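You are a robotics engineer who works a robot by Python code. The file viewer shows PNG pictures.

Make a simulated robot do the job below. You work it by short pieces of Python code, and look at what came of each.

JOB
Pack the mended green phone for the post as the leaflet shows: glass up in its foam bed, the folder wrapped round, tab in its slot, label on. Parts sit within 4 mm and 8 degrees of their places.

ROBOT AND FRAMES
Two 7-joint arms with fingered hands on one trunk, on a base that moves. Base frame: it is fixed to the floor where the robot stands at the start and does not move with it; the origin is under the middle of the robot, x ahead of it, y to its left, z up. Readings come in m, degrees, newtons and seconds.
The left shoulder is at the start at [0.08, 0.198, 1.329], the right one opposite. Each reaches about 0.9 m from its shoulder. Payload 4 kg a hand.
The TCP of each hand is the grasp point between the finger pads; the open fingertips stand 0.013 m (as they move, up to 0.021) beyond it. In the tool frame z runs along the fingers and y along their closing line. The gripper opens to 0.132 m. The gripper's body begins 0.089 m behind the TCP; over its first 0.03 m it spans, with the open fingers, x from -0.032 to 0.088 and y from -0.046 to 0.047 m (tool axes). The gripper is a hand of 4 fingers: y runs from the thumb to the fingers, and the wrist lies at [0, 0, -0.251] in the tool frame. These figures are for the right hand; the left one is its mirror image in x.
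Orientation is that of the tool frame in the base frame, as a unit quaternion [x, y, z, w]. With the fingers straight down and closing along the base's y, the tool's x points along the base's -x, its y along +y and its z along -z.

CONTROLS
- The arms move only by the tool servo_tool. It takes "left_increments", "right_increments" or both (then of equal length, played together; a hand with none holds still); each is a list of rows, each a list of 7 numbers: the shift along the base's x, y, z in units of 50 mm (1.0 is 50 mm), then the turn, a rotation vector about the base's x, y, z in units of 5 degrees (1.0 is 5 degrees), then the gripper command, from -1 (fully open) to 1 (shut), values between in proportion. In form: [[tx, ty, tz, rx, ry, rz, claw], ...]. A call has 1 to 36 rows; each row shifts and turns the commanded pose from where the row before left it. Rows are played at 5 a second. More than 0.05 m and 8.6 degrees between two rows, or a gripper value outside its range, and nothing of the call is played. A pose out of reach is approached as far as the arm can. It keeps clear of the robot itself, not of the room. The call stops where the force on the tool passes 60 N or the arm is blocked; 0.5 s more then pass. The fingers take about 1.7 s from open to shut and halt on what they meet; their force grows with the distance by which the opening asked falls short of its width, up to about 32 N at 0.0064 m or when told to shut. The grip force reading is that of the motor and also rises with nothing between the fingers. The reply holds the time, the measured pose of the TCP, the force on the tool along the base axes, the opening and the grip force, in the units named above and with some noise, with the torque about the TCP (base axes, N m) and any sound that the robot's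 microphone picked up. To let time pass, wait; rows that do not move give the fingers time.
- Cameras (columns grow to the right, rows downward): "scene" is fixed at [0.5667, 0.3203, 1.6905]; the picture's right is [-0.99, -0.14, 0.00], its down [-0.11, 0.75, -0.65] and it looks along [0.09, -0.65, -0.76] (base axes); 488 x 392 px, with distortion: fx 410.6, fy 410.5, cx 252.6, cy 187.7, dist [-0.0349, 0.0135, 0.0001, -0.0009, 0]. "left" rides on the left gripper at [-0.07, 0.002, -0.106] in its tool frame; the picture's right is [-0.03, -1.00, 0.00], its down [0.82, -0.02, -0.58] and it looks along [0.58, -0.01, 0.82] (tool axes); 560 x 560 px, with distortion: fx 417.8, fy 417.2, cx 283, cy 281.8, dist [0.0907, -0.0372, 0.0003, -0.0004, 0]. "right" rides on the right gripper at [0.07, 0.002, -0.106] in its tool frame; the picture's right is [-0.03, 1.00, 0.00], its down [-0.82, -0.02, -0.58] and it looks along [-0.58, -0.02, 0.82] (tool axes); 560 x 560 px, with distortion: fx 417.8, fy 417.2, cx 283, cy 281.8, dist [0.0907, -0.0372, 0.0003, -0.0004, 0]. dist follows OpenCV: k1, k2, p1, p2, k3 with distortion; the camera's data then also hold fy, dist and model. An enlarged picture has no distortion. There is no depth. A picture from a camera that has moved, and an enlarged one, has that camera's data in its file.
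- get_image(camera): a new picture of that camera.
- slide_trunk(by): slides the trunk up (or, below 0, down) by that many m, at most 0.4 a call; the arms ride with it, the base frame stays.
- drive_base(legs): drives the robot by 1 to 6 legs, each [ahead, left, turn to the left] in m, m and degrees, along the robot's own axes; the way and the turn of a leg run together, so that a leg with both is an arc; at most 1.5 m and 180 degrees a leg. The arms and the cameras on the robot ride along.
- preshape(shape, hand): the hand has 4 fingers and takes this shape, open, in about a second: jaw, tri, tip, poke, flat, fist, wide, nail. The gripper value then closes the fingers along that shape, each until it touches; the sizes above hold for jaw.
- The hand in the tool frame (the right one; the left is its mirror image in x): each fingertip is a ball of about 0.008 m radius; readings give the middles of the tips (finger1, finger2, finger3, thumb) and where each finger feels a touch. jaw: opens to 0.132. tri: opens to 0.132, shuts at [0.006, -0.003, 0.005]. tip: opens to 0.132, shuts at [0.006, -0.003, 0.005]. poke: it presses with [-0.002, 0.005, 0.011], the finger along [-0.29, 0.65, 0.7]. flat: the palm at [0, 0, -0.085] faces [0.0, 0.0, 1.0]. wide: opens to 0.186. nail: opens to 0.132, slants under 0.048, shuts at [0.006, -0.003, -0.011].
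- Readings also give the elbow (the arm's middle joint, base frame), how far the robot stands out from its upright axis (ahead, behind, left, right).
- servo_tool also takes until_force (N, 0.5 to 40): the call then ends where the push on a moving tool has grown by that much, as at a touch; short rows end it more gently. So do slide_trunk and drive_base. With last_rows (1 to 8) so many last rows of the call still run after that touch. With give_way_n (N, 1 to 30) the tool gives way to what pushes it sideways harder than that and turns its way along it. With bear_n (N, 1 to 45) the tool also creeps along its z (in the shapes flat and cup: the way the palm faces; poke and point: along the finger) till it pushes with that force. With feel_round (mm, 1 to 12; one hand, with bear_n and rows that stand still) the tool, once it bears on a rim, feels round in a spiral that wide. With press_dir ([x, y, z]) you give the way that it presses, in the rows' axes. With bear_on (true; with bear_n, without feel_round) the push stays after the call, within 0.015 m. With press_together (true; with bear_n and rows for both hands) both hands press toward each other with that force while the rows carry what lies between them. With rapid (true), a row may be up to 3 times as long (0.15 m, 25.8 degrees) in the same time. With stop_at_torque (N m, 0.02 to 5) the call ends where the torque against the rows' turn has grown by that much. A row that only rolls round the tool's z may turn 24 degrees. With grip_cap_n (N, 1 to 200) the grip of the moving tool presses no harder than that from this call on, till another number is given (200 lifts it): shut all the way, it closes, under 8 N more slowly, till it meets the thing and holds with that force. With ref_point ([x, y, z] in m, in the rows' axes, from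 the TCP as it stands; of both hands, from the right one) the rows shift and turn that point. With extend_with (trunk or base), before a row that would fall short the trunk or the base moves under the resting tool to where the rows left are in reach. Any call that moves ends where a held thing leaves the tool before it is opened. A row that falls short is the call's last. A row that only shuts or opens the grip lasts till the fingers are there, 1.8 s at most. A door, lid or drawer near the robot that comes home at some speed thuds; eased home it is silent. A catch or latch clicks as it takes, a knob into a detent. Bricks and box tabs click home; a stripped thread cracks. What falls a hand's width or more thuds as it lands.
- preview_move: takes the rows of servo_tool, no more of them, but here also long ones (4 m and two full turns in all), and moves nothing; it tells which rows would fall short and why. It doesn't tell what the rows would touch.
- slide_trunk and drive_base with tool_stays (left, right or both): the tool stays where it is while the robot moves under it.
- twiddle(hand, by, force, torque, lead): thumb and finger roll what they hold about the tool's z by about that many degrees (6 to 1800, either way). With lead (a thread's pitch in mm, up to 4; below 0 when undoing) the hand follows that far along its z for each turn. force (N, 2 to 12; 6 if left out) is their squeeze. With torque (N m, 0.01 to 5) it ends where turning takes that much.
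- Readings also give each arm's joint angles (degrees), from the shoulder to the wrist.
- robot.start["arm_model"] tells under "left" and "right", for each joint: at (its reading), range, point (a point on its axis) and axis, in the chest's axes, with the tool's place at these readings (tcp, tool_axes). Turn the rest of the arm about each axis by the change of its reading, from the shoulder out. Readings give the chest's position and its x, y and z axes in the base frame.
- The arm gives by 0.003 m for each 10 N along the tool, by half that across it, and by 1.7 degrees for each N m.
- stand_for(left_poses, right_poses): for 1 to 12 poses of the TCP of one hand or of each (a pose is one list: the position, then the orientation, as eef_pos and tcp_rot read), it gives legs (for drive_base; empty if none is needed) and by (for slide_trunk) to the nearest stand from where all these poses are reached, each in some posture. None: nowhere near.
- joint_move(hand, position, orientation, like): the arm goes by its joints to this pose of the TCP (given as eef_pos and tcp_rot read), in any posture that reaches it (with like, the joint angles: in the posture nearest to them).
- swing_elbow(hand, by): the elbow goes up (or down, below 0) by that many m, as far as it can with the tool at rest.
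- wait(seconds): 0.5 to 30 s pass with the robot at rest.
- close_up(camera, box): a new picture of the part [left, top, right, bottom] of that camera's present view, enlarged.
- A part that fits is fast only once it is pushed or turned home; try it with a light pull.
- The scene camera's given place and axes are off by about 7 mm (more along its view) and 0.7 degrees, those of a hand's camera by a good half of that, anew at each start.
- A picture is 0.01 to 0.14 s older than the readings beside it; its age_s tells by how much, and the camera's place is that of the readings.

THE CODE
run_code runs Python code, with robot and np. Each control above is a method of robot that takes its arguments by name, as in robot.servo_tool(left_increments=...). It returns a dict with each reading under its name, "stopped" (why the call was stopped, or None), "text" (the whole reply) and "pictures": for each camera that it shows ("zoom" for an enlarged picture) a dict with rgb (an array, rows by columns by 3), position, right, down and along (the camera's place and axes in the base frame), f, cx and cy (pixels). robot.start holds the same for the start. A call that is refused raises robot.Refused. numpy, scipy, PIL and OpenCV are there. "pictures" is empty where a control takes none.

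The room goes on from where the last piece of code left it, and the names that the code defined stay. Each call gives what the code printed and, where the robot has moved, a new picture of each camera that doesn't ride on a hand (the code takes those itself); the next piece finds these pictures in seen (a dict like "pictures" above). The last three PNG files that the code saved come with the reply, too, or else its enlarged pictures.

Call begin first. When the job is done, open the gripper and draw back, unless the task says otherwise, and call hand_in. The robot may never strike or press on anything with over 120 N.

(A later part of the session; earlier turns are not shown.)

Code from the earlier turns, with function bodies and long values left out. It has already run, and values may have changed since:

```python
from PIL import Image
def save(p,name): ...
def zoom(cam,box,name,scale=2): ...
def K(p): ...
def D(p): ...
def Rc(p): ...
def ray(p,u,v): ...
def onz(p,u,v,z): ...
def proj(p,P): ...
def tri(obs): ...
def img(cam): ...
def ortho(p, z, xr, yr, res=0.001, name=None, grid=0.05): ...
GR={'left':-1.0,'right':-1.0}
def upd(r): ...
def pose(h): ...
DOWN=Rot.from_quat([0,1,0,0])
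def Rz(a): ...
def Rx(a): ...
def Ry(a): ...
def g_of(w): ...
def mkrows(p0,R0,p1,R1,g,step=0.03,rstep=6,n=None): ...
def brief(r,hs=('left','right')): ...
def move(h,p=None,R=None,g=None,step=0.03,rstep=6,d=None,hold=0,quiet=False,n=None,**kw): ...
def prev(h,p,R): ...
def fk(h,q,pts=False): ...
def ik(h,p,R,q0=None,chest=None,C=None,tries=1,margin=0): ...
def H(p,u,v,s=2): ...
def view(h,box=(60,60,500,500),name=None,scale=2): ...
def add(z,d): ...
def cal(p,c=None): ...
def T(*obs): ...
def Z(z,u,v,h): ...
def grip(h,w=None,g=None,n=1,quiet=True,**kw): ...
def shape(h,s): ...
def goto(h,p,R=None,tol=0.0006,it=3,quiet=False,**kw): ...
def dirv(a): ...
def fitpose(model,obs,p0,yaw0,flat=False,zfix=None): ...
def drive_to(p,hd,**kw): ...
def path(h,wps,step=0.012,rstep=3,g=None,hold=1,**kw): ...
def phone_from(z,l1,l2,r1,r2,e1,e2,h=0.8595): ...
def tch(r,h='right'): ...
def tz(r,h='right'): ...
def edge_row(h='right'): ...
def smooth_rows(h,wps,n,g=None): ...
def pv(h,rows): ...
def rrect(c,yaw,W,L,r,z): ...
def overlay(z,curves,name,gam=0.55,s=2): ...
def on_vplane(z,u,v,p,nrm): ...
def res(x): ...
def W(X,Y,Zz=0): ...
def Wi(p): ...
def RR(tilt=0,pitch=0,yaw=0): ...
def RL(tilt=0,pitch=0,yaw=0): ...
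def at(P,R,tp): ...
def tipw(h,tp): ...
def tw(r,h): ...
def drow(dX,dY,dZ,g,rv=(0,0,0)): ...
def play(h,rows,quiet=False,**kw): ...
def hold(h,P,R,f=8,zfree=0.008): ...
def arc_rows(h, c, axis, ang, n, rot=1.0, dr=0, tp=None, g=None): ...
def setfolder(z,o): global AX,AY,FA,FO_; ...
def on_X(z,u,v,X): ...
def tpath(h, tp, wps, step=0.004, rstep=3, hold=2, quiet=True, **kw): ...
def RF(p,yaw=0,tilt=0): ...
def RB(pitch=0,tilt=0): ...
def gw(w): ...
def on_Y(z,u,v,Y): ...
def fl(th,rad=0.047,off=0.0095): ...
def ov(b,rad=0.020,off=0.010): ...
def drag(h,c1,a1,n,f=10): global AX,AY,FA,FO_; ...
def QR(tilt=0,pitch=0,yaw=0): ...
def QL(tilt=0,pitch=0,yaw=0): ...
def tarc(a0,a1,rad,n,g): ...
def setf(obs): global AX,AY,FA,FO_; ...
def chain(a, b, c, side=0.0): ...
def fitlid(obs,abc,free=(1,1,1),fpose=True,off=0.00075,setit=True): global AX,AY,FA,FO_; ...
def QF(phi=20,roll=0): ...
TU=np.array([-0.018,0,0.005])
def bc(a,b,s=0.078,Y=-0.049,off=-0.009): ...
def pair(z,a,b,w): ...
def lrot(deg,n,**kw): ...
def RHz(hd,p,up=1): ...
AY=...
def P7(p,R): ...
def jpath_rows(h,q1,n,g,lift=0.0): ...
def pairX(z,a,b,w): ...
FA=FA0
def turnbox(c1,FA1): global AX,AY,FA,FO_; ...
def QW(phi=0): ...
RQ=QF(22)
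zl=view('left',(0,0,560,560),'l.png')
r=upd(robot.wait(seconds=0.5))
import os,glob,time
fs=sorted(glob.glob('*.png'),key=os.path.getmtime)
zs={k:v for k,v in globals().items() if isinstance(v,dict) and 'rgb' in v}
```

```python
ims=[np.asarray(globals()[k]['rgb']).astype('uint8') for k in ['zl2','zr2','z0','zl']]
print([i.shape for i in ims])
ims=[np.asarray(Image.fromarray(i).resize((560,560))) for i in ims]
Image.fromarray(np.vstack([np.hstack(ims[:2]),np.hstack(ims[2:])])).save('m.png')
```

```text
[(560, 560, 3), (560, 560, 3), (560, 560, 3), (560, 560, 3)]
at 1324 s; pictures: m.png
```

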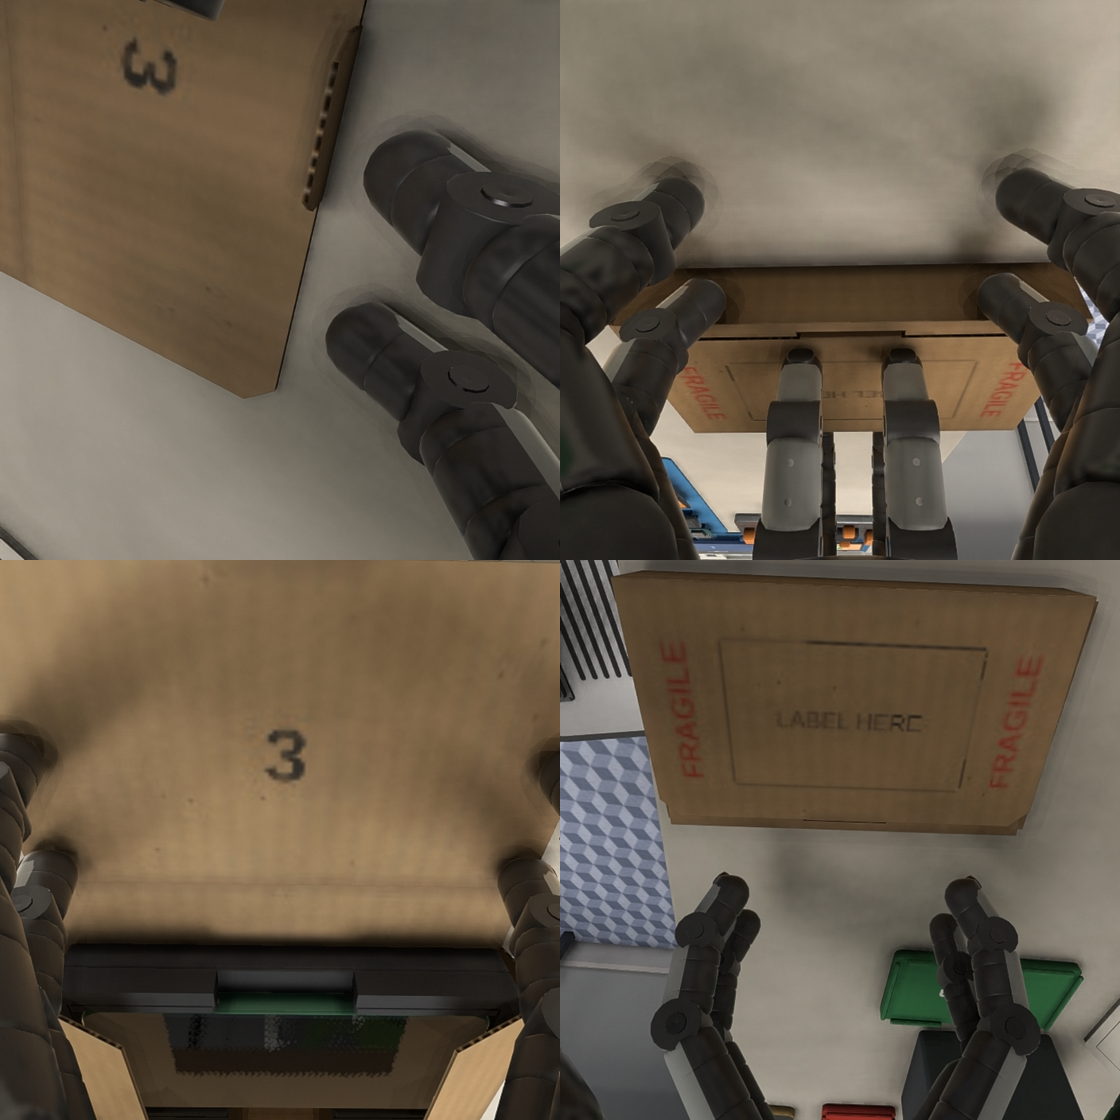

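View /workdir/runs/start0/l2.png

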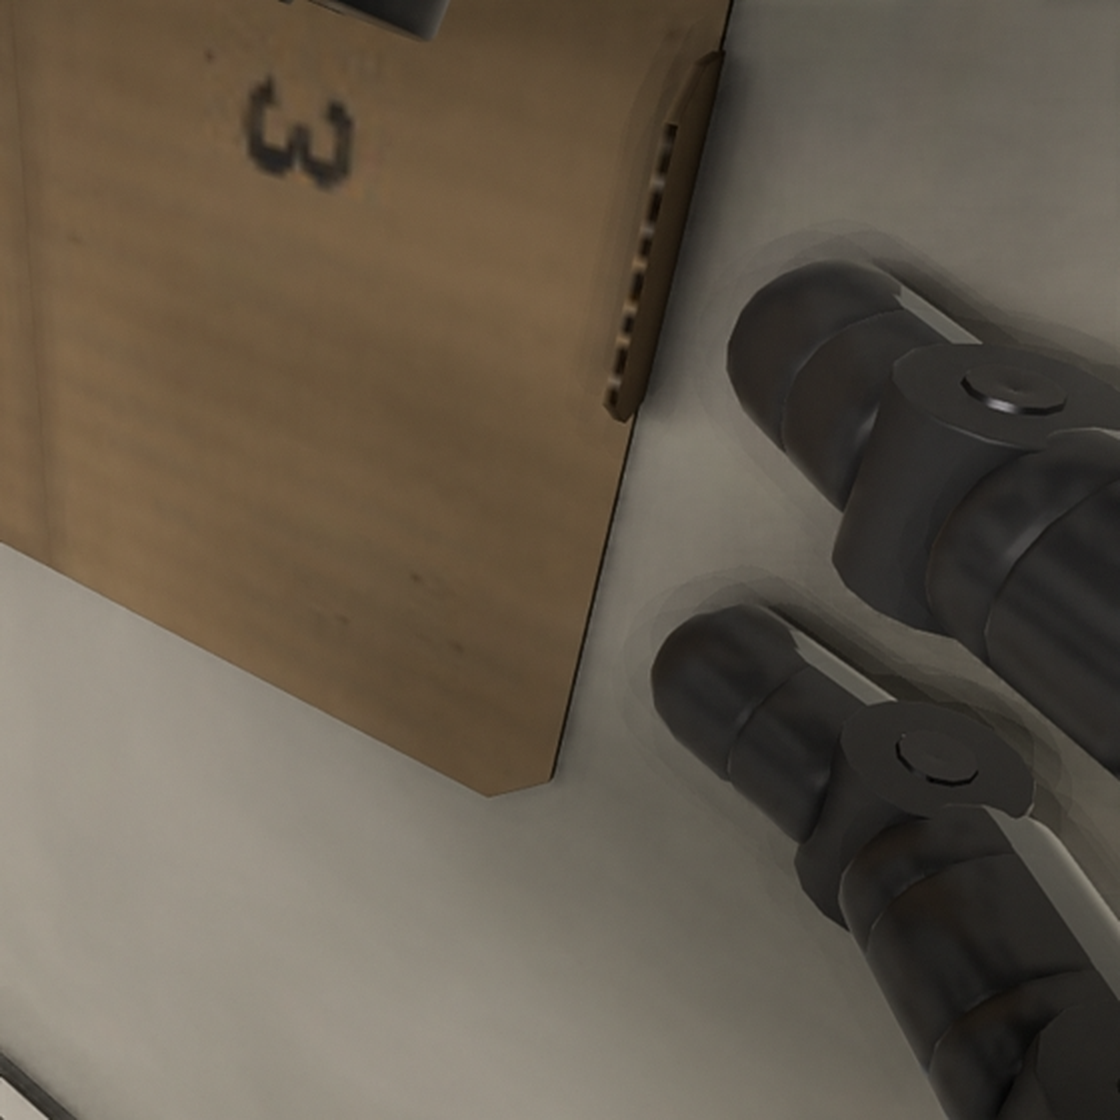

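```python
zz=view('left',(300,350,540,560),'a.png')
ims=[np.asarray(globals()[k]['rgb']).astype('uint8') for k in ['zq','zE','zF','zK']]
ims=[np.asarray(Image.fromarray(i).resize((560,560))) for i in ims]
Image.fromarray(np.vstack([np.hstack(ims[:2]),np.hstack(ims[2:])])).save('m.png')
```

```text
at 1324 s; pictures: scene, a.png, m.png
```

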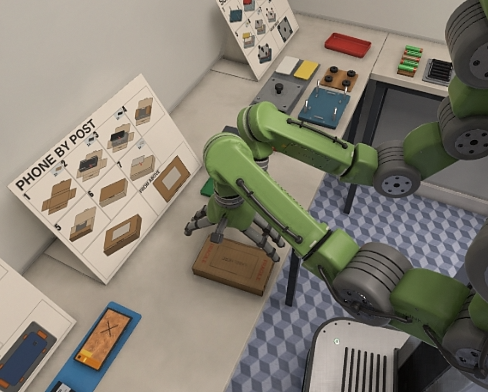

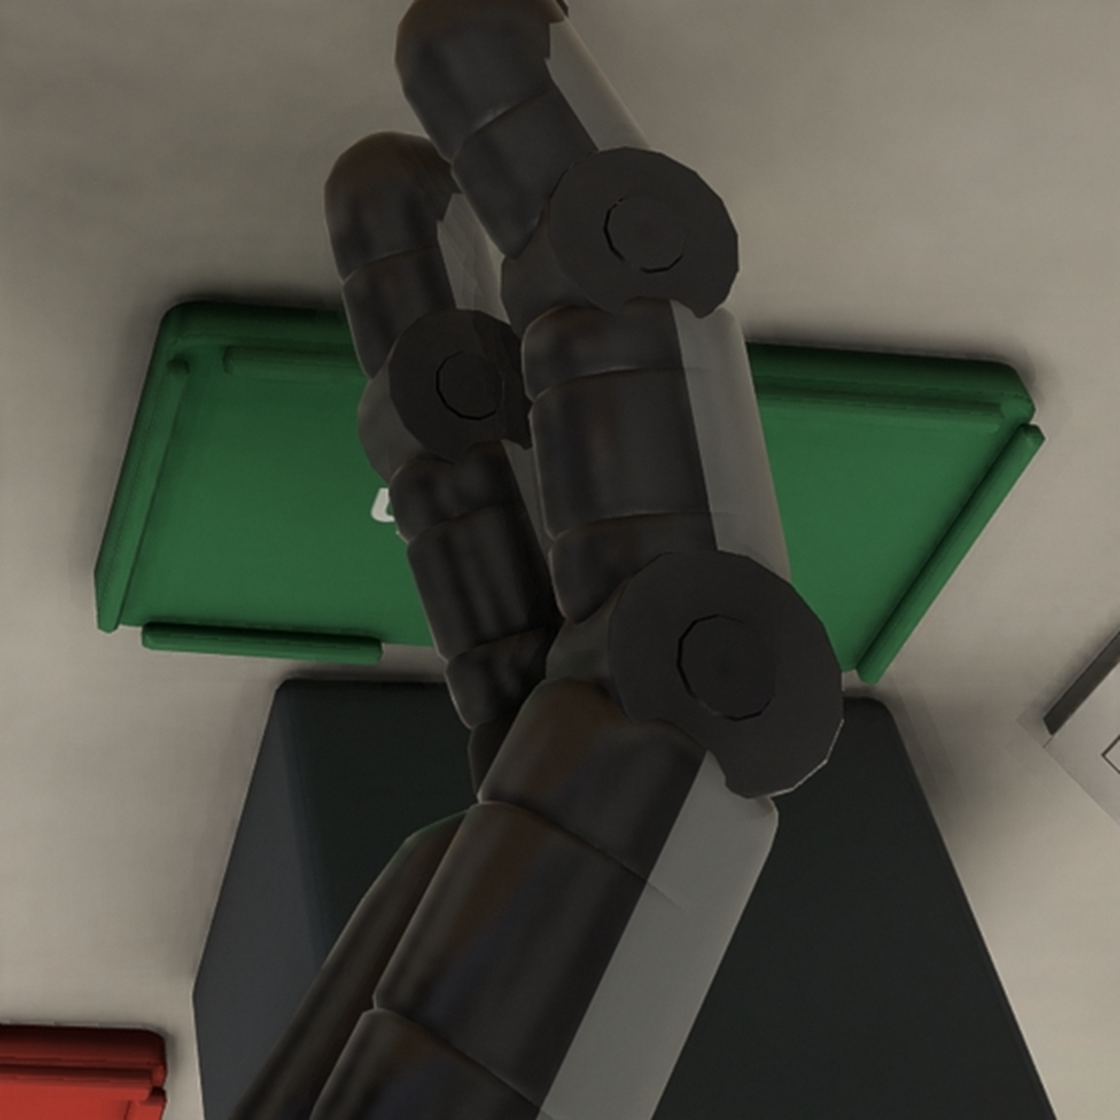

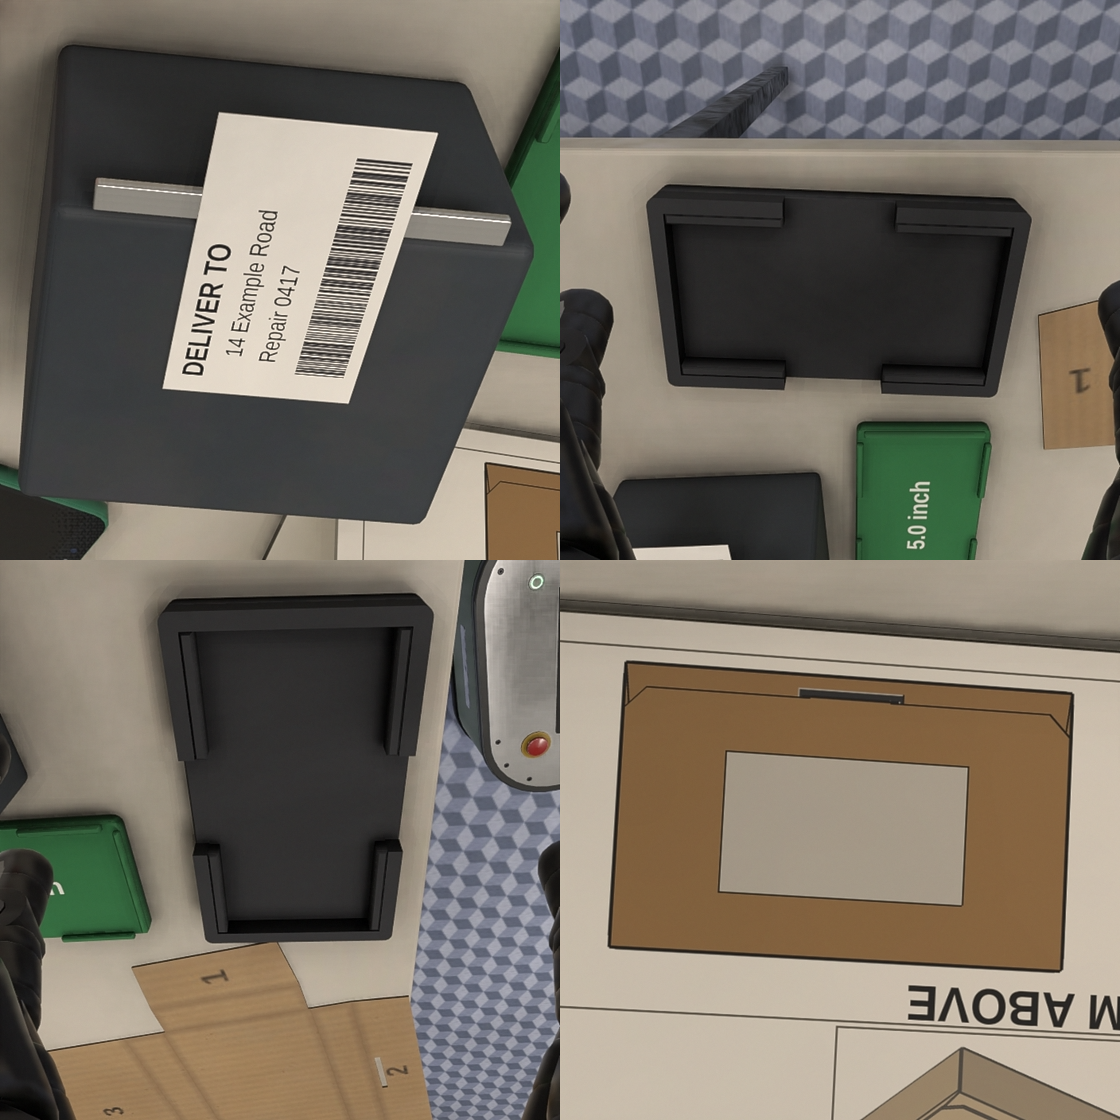

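```python
r=tpath('right',TU,[((-0.0545,0,0.044),QF(22))],step=0.005)
r=tpath('right',TU,[((-0.0545,0,0.030),QF(22))],step=0.001,until_force=1.5)
print(r['stopped'],[l for l in r['text'].split('\n') if 'heard' in l])
zr=view('right',(60,140,500,400),'r.png');zl=view('left',(30,0,560,420),'l.png')
```

```text
tips [[-88.4, 51.3, 31.1], [-54.8, 50.9, 44.5], [-53.7, -48.6, 43.8], [-88.2, -49.0, 31.2]]
  touch [None, None, None, None] F [-0.22, 0.09, 0.03]
t=1328.4 stop=stopped in row 13 (right hand): the force on the tool changed by as much as was asked; the commanded pose now lies on the row's line, as far along as the tool got
 right p=[ 0.6634 -0.2263  0.8829] q=[-0.624  0.757  0.12   0.149] F=[-0.4, -0.2, -0.2] M=[0.01, 0.0, 0.01] w=0.0848 gf=0.1
  # right joints allow a turn about the tool's z of: [310.0, -60.0] | stopped in row 13 (right hand): the force on the tool changed by as much as was asked; the commanded pose now lies on the row's line, as far along as the tool got
  tips [[-87.3, 51.1, 19.5], [-53.7, 50.7, 33.1], [-54.4, -49.8, 34.7], [-87.3, -49.2, 20.3]]
  touch [None, None, None, None] F [-0.4, -0.2, -0.2]
stopped in row 13 (right hand): the force on the tool changed by as much as was asked; the commanded pose now lies on the row's line, as far along as the tool got []
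at 1329 s; pictures: scene, r.png, l.png
```

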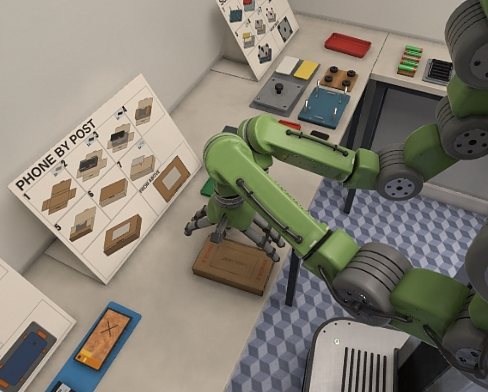

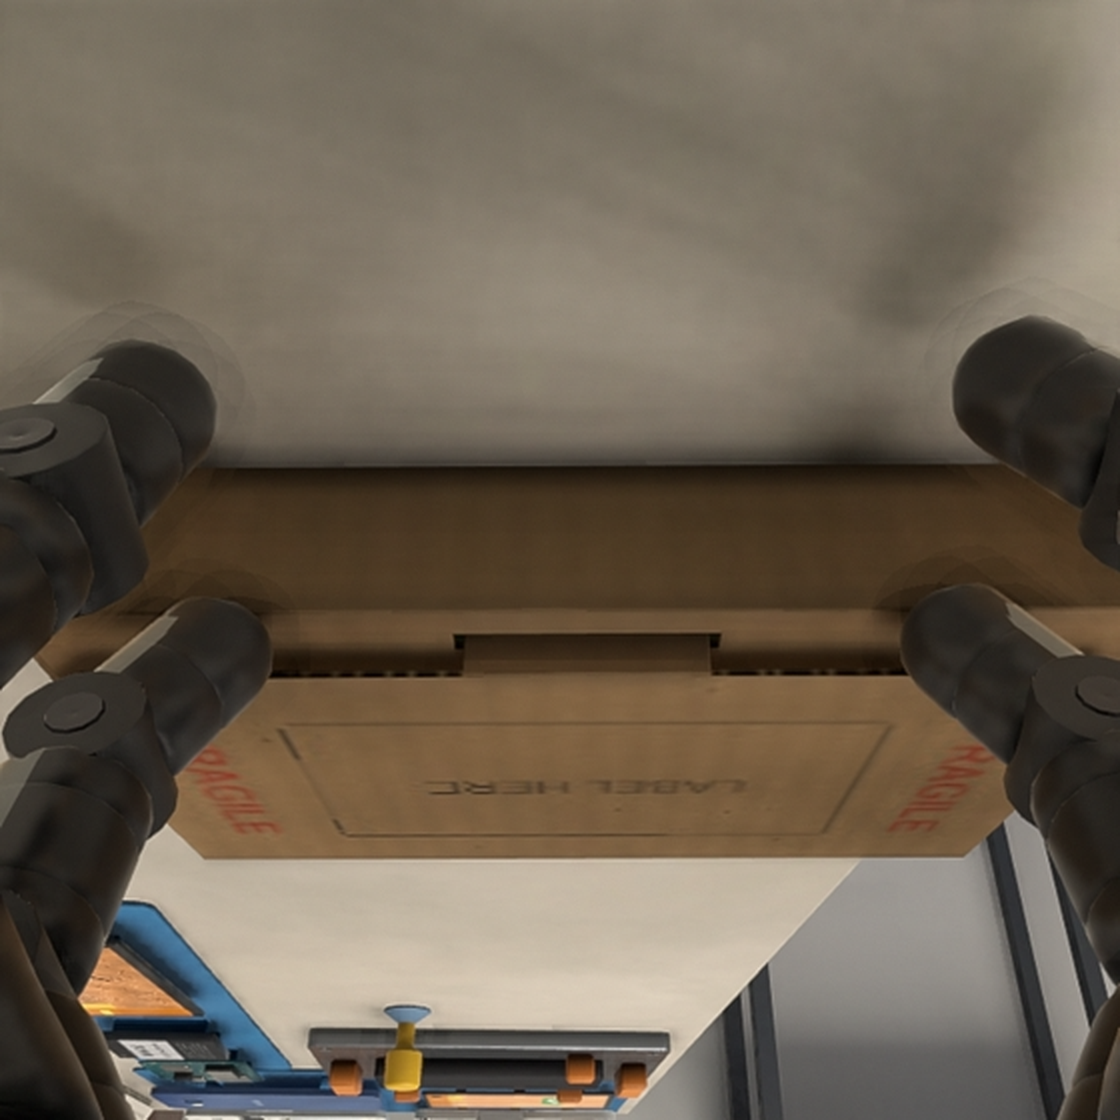

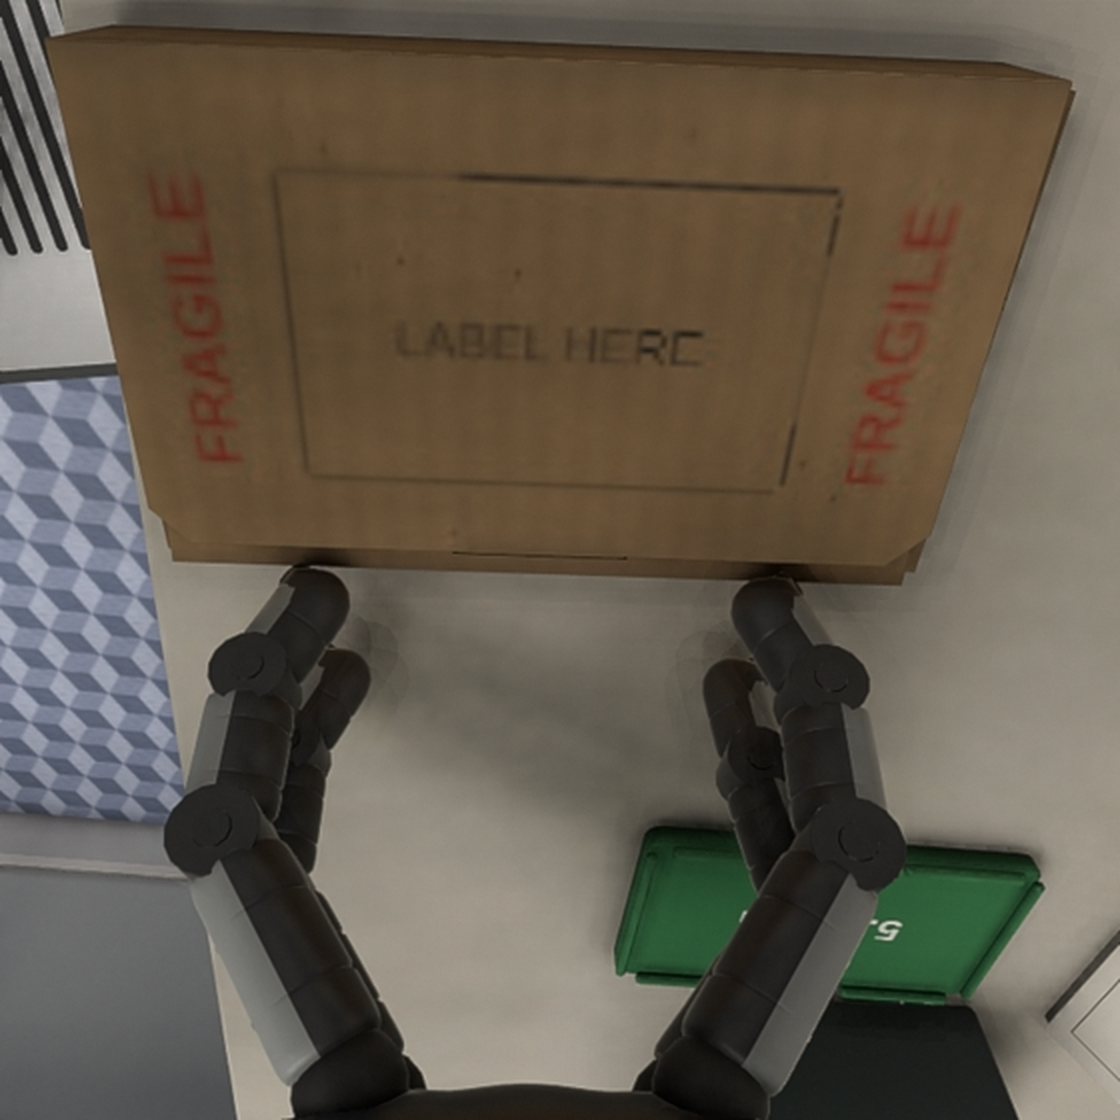

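```python
r=tpath('right',TU,[((-0.0545,0,0.038),QF(22)),((-0.052,0,0.038),QF(22))],step=0.002)
r=play('right',[[0]*6+[GR['right']]]*10,bear_n=6,bear_on=True,press_dir=[0,0,-1],quiet=True);tw(r,'right')
print(r['stopped'],[l for l in r['text'].split('\n') if 'heard' in l])
zr=view('right',(60,140,500,400),'r.png');zl=view('left',(30,0,560,420),'l.png')
```

```text
tips [[-86.8, 50.1, 25.4], [-53.3, 49.3, 39.0], [-55.1, -51.2, 40.4], [-88.0, -50.2, 26.0]]
  touch [None, None, None, None] F [0.11, -0.08, 0.58]
  tips [[-86.4, 48.8, 19.8], [-53.0, 48.2, 33.8], [-54.5, -52.3, 35.6], [-87.2, -51.5, 20.8]]
  touch [None, [-49.0, 51.3, 26.0], [-50.9, -54.5, 26.3], None] F [-0.28, -0.74, 4.51]
None []
at 1334 s; pictures: scene, r.png, l.png
```

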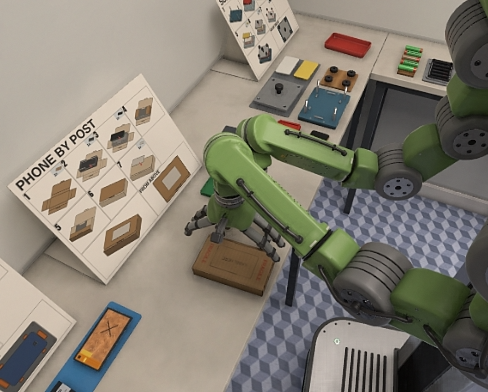

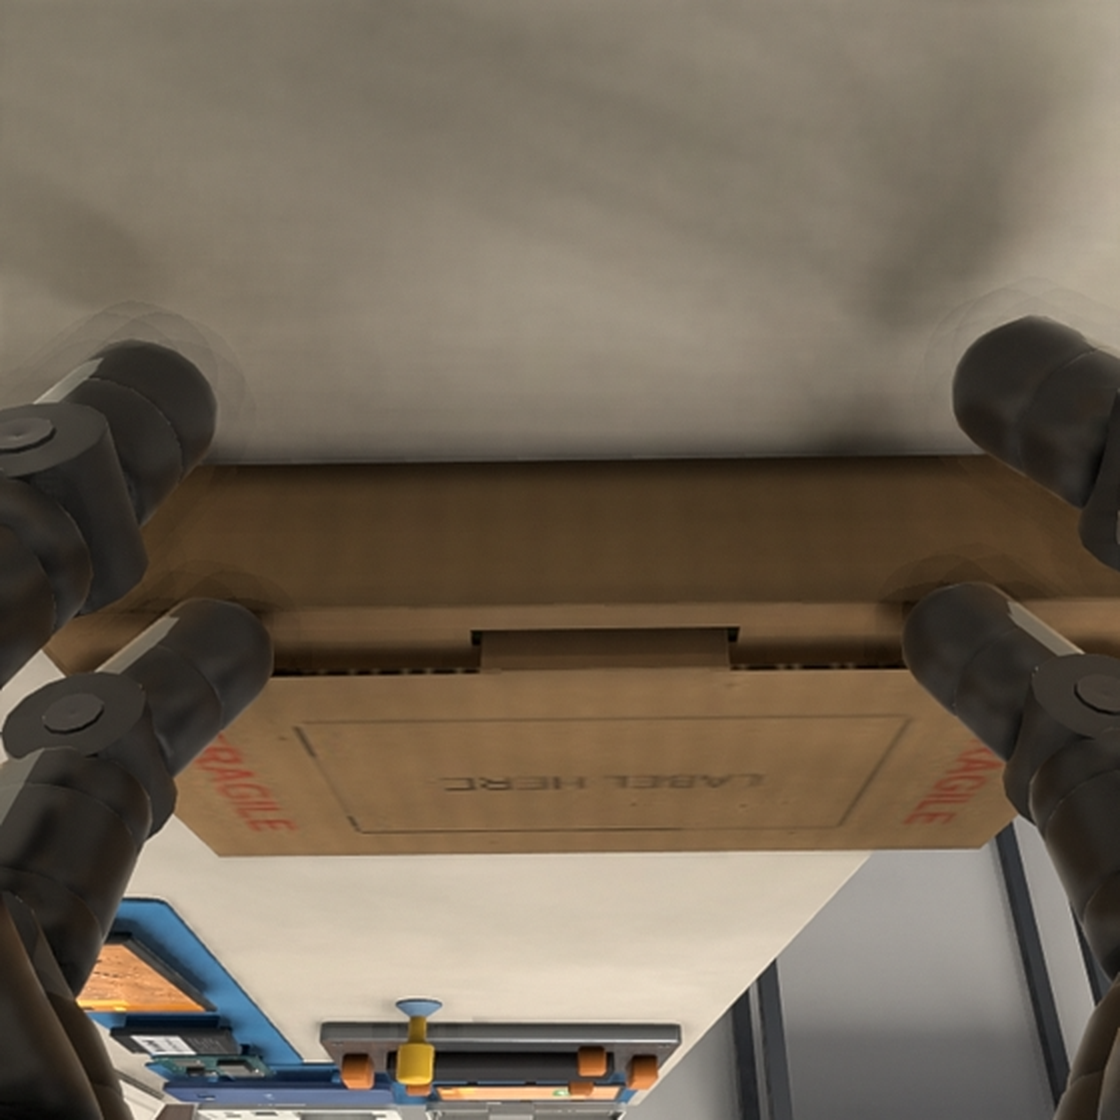

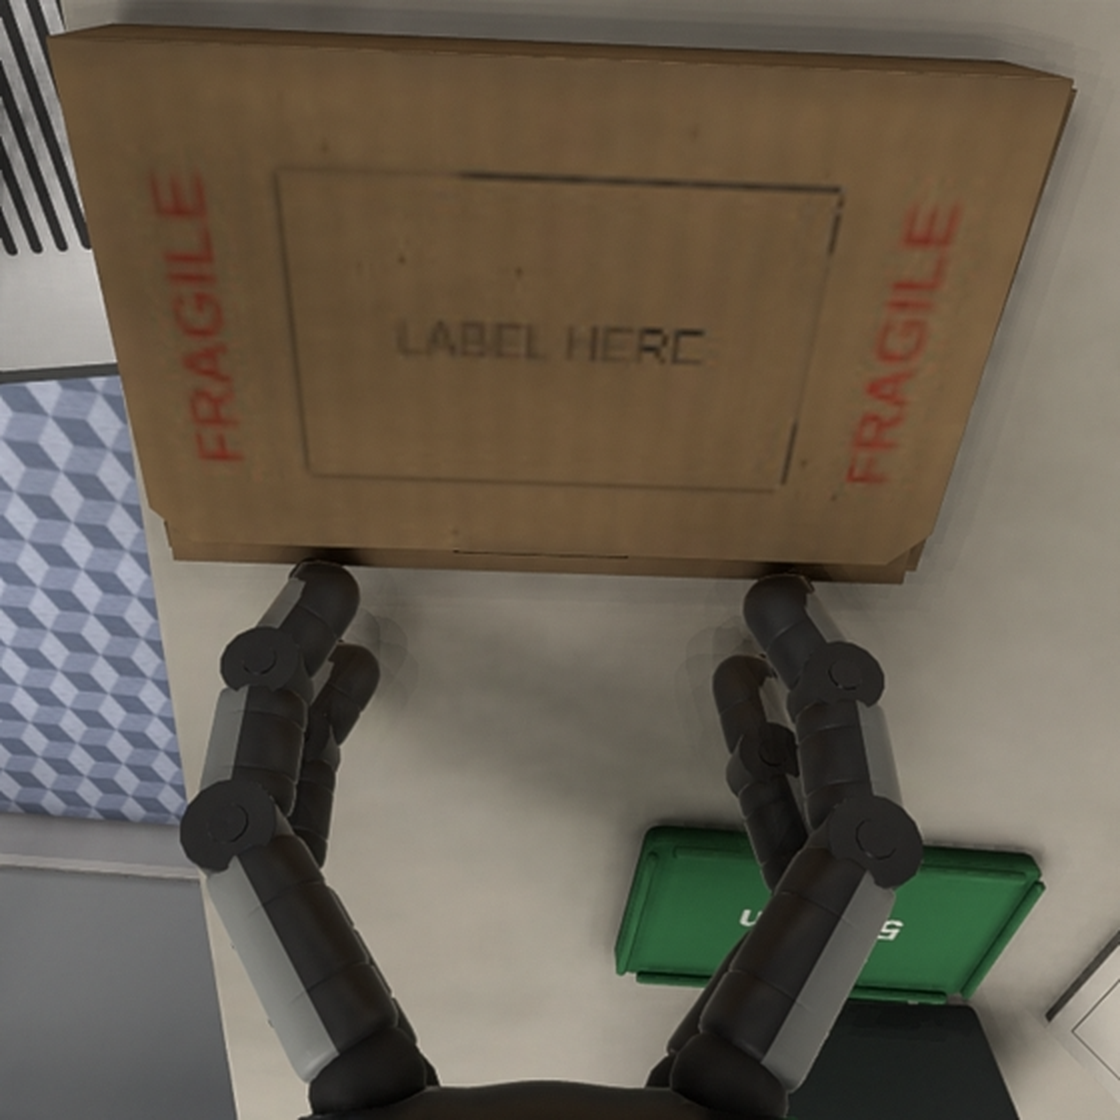

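```python
r=tpath('right',TU,[((-0.054,0,0.040),QF(22))],step=0.002)
r=goto('right',at(W(-0.0515,0,0.039),QF(22),TU),QF(22),quiet=True,it=3);tw(r,'right')
r=play('right',[[0]*6+[GR['right']]]*12,bear_n=7,bear_on=True,press_dir=[0,0,-1],quiet=True);tw(r,'right')
print(r['stopped'],[l for l in r['text'].split('\n') if 'heard' in l])
zl=view('left',(30,0,560,420),'l.png')
```

```text
tips [[-87.4, 51.5, 23.4], [-54.1, 52.4, 36.5], [-53.7, -49.3, 36.3], [-87.5, -48.8, 23.5]]
  touch [None, None, None, None] F [-0.09, 0.14, 0.19]
  tips [[-84.9, 51.3, 25.2], [-51.6, 52.1, 38.3], [-51.4, -49.6, 37.9], [-85.2, -49.0, 25.1]]
  touch [None, None, None, None] F [0.4, -0.6, -0.2]
  tips [[-84.9, 52.1, 20.9], [-52.1, 51.7, 35.1], [-51.5, -48.6, 35.0], [-85.2, -48.2, 22.0]]
  touch [None, [-47.5, 54.2, 26.6], [-50.7, -50.3, 26.7], None] F [-1.66, -1.26, 6.0]
None []
at 1341 s; pictures: scene, l.png
```

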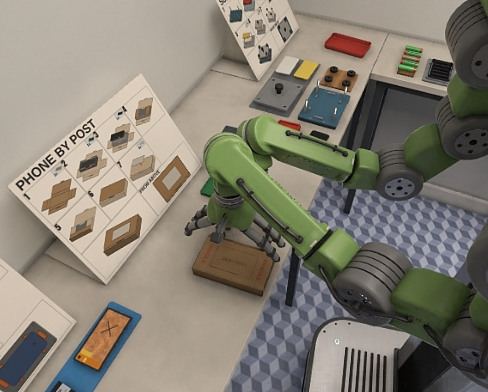

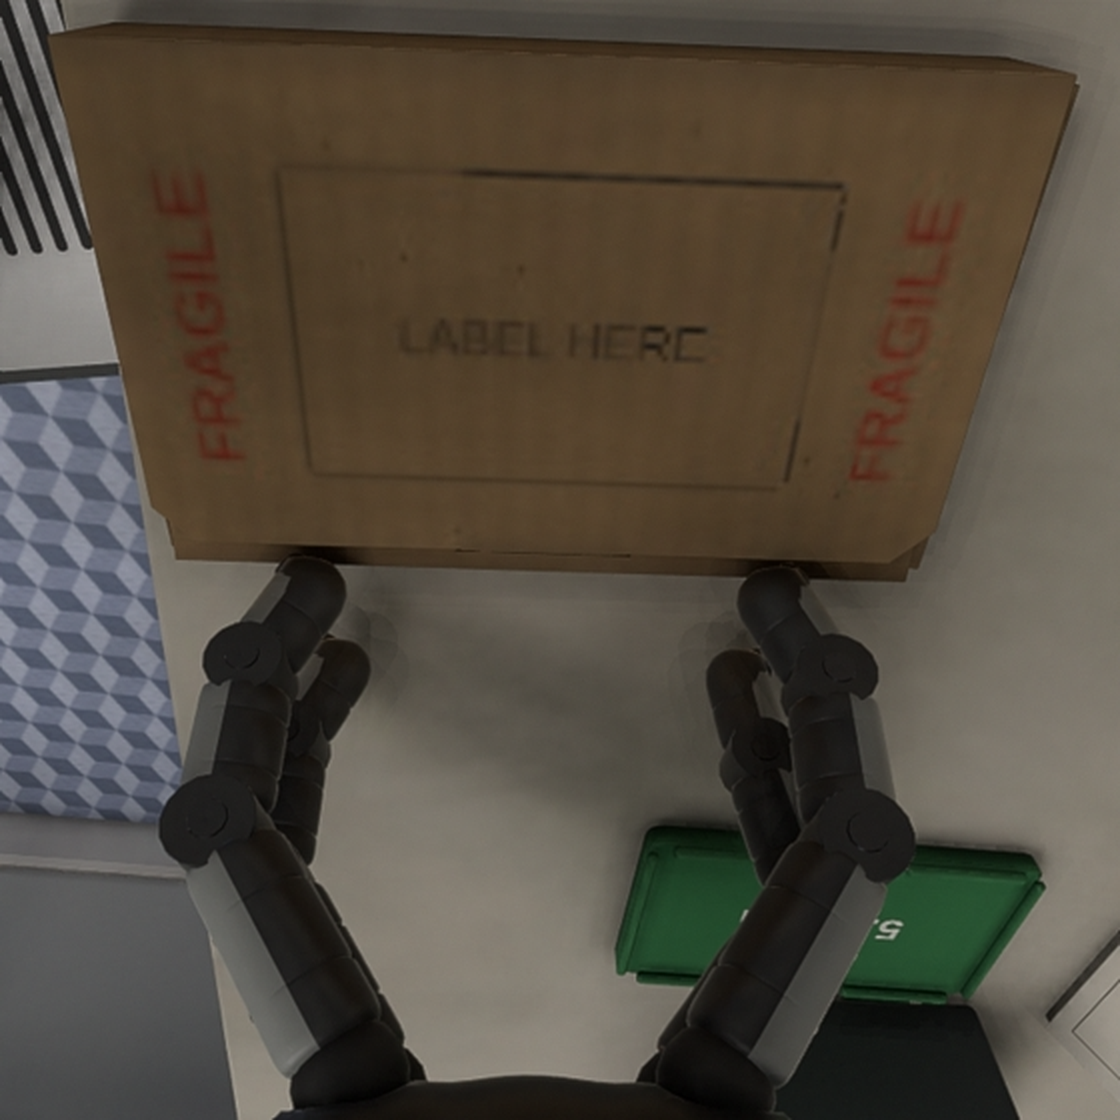

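```python
r=move('left',W(-0.008,0,0.05),QW(0),step=0.01,quiet=True,until_force=3);tw(r,'left');print(r['stopped'])
r=goto('left',W(-0.008,0,0.04),QW(0),quiet=True);tw(r,'left')
r=move('left',W(-0.008,0,0.0205),QW(0),step=0.003,quiet=True,until_force=2,hold=2);tw(r,'left');print(r['stopped']);tw(r,'right')
zl=view('left',(0,0,560,560),'l.png');zr=view('right',(0,100,560,460),'r.png')
```

```text
tips [[11.1, 100.4, 62.4], [-25.6, 100.4, 62.1], [-26.4, -95.7, 61.4], [10.0, -96.2, 63.2]]
  touch [None, None, None, None] F [-0.6, -0.4, 0.4]
None
  tips [[10.5, 97.7, 48.3], [-26.2, 97.5, 48.1], [-26.4, -98.6, 48.9], [10.0, -98.9, 50.6]]
  touch [None, None, None, None] F [-0.3, 0.4, -0.2]
  tips [[10.6, 97.6, 31.3], [-26.1, 97.4, 31.1], [-26.3, -98.7, 31.9], [10.1, -99.0, 33.6]]
  touch [None, None, None, None] F [-0.06, -0.3, -0.36]
None
  tips [[-85.3, 51.7, 21.0], [-52.2, 52.3, 34.8], [-51.3, -49.1, 35.6], [-85.3, -48.6, 21.7]]
  touch [None, None, [-48.6, -50.7, 26.6], None] F [0.82, -0.93, 5.9]
at 1350 s; pictures: scene, l.png, r.png
```

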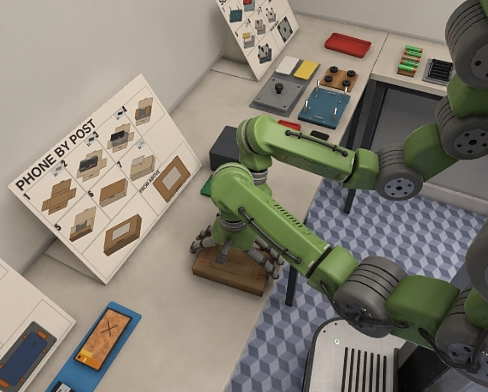

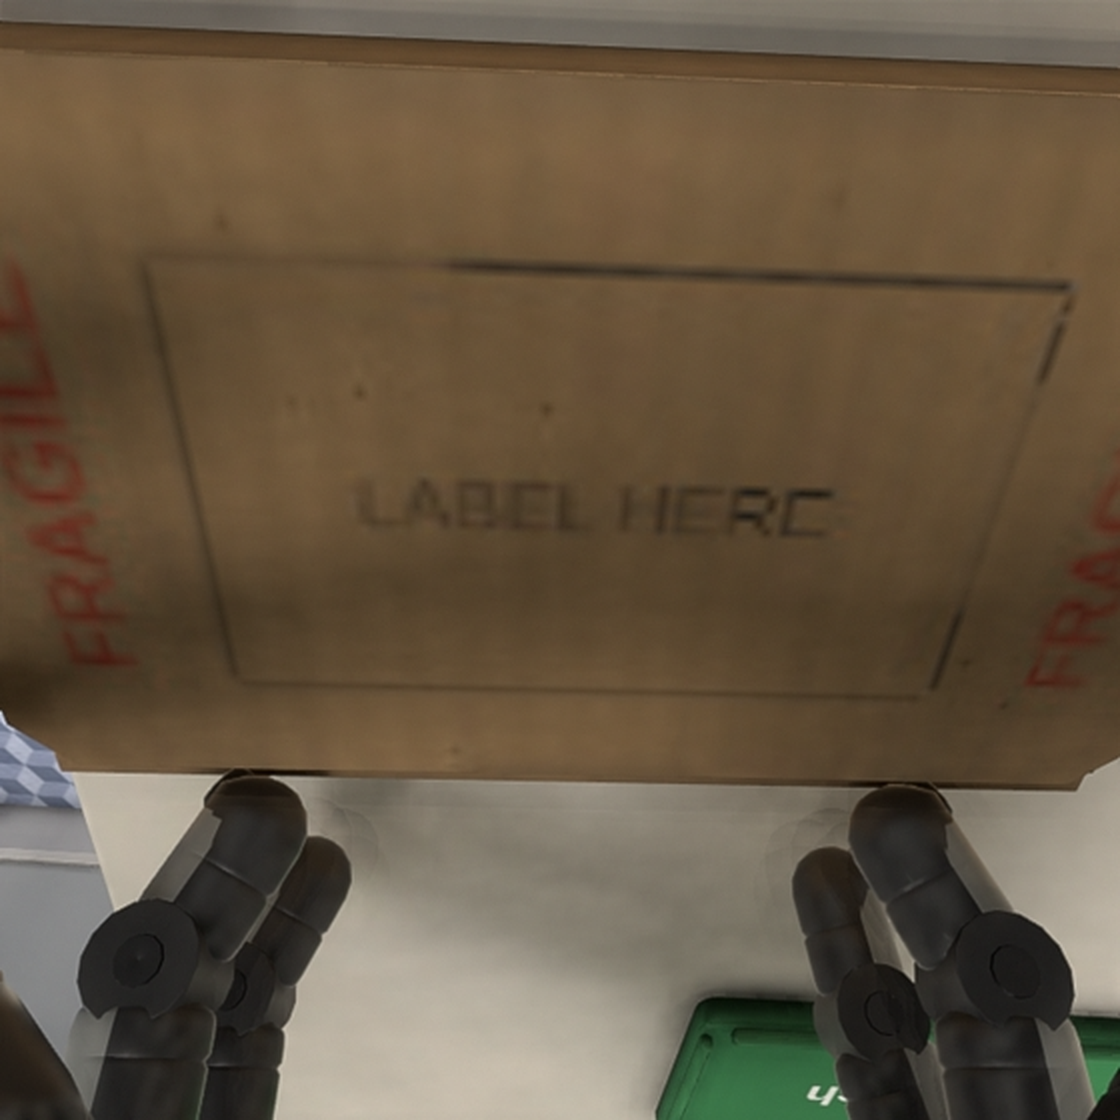

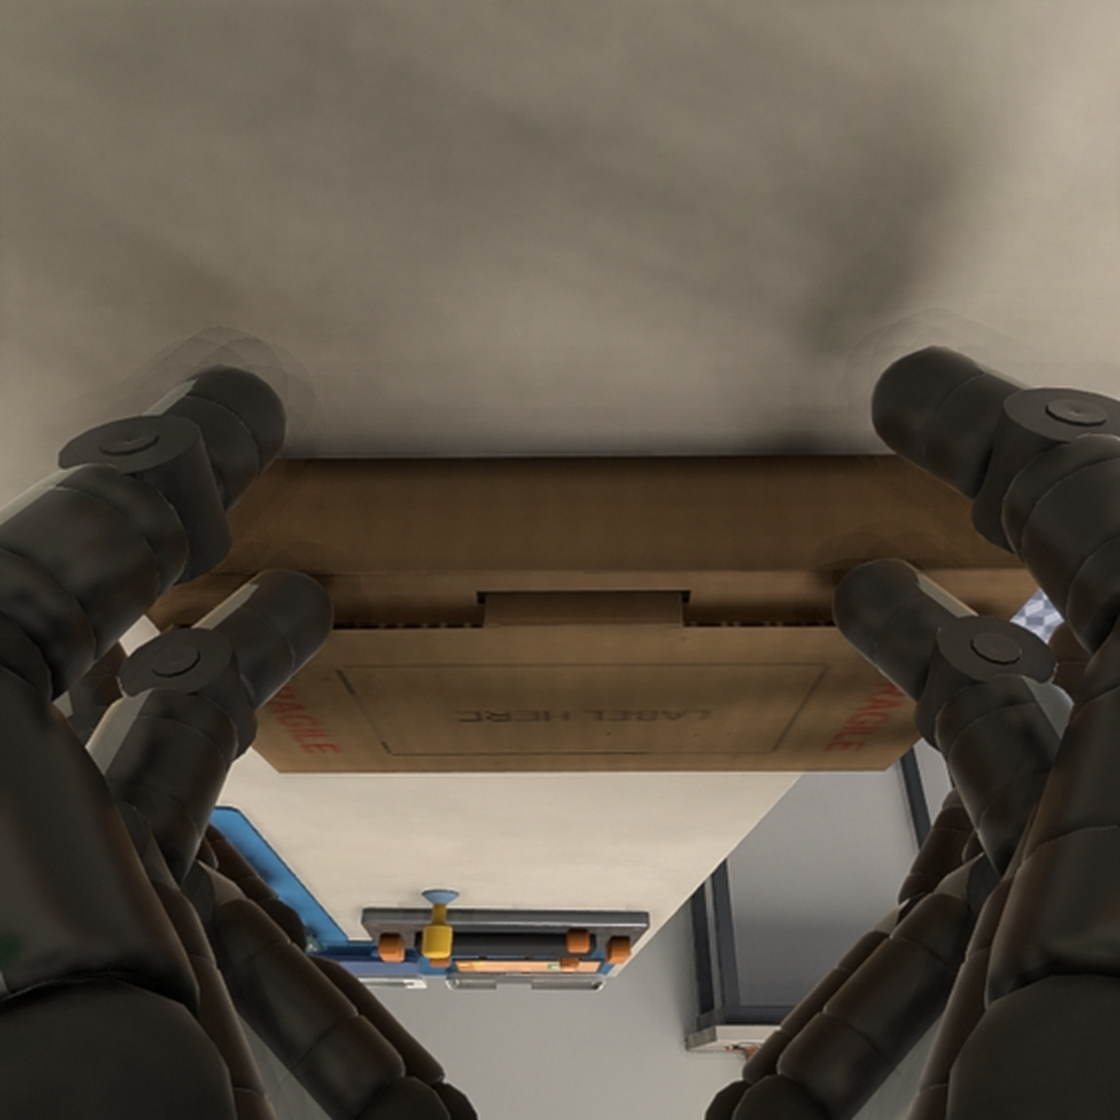

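```python
r=play('left',[[0]*6+[gw(w)] for w in (0.176,0.173,0.173,0.173)],quiet=True,grip_cap_n=6);tw(r,'left');print(r['left_grip_width'],r['left_grip_force'])
r=goto('left',W(-0.008,-0.0003,0.0205),QW(0),quiet=True);tw(r,'left')
r=play('left',[[0]*6+[gw(w)] for w in (0.169,0.166,0.163,0.160,0.157,0.157,0.157,0.157)],quiet=True,grip_cap_n=6);tw(r,'left');print(r['left_grip_width'],r['left_grip_force'],[l for l in r['text'].split('\n') if 'heard' in l]);tw(r,'right')
zs=zoom('scene',[170,210,300,310],'s.png')
```

```text
tips [[10.4, 95.1, 29.5], [-26.4, 94.1, 28.7], [-26.1, -94.7, 29.7], [10.3, -94.6, 30.2]]
  touch [None, None, None, None] F [0.19, -0.05, 0.0]
0.1713 0.1
  tips [[11.6, 96.0, 29.3], [-25.2, 95.0, 28.3], [-24.9, -93.8, 26.5], [11.5, -93.7, 27.2]]
  touch [None, None, None, None] F [0.4, 0.0, -0.7]
  tips [[10.7, 88.4, 26.9], [-27.1, 89.8, 26.1], [-26.9, -89.7, 25.3], [9.5, -90.3, 25.0]]
  touch [[9.5, 82.8, 28.6], [-26.8, 82.1, 30.9], [-26.6, -82.7, 30.6], [9.6, -83.6, 27.9]] F [0.83, -0.58, 1.32]
0.1659 5.5 []
  tips [[-84.8, 49.8, 20.4], [-52.0, 51.0, 34.3], [-51.1, -50.6, 35.5], [-85.2, -50.5, 21.4]]
  touch [None, [-47.8, 52.9, 26.5], [-49.3, -53.4, 26.3], None] F [0.42, -1.05, 6.68]
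at 1356 s; pictures: scene, s.png
```

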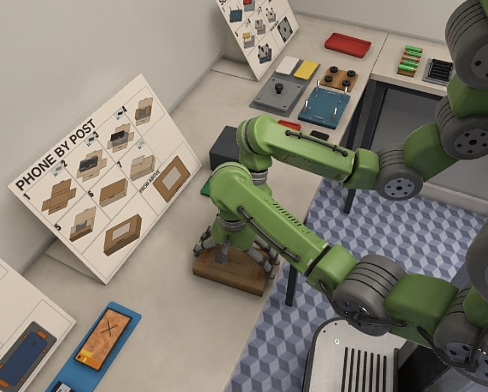

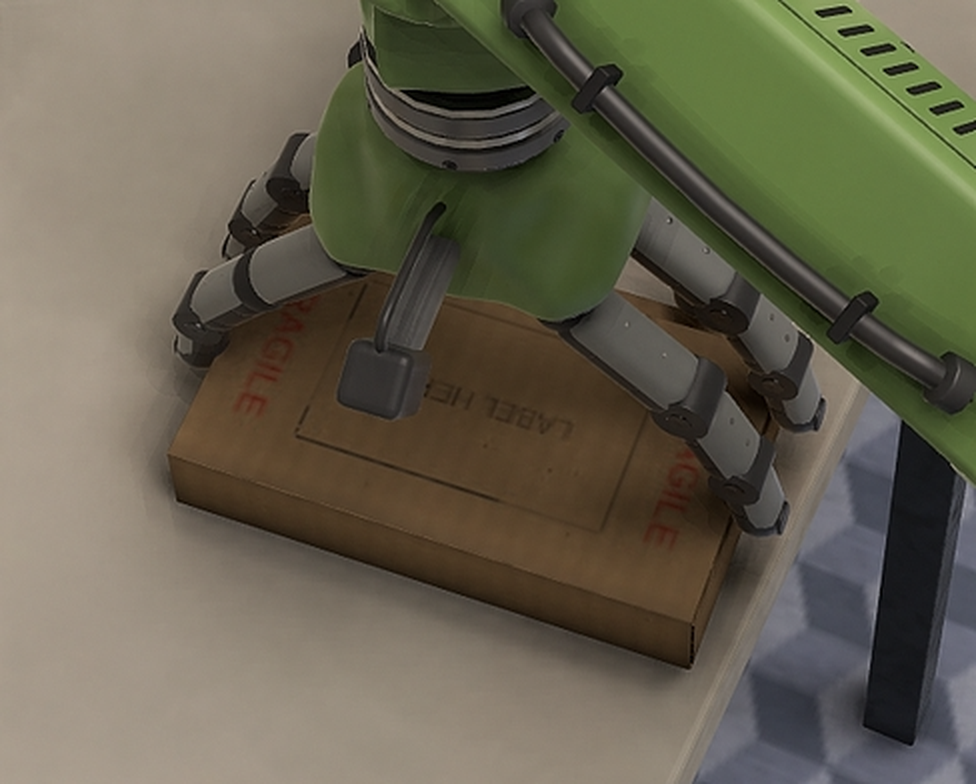

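```python
HG=W(0.0484,0,0.029)
def hrot(deg,n,**kw):
    r=play('left',arc_rows('left',HG,AY,deg,n)+[[0]*6+[GR['left']]]*3,quiet=True,**kw);tw(r,'left');tw(r,'right')
    print(r['left_grip_width'],r['left_grip_force'],[l for l in r['text'].split('\n') if 'heard' in l],r['stopped']);return r
r=hrot(3,6)
r=hrot(3,6)
zr=view('right',(100,200,460,460),'r.png')
```

```text
tips [[10.4, 88.6, 27.4], [-25.7, 89.1, 28.9], [-27.7, -89.4, 28.4], [8.7, -90.0, 26.2]]
  touch [[9.9, 81.7, 28.1], [-26.7, 82.7, 30.4], [-27.4, -82.8, 30.5], [9.4, -83.1, 29.8]] F [1.07, 0.69, -0.28]
  tips [[-84.9, 50.2, 20.3], [-52.1, 51.4, 34.2], [-52.1, -50.8, 34.8], [-85.3, -50.1, 21.3]]
  touch [None, [-47.0, 53.5, 25.7], [-49.8, -52.9, 25.2], None] F [-0.13, -1.62, 7.03]
0.166 6.0 [] None
  tips [[11.3, 88.6, 28.9], [-24.7, 88.9, 32.5], [-25.3, -89.3, 30.4], [9.7, -90.1, 26.5]]
  touch [[10.6, 81.3, 29.5], [-25.8, 82.6, 30.9], [-25.1, -83.2, 30.8], [10.9, -83.4, 28.8]] F [-0.37, -0.27, -1.01]
  tips [[-85.0, 50.3, 20.5], [-52.2, 50.4, 34.6], [-52.1, -50.8, 34.0], [-85.1, -50.0, 21.4]]
  touch [None, [-47.4, 53.7, 26.3], [-49.2, -53.2, 27.0], None] F [-0.17, -1.48, 7.06]
0.1658 6.5 [] None
at 1360 s; pictures: scene, r.png
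```

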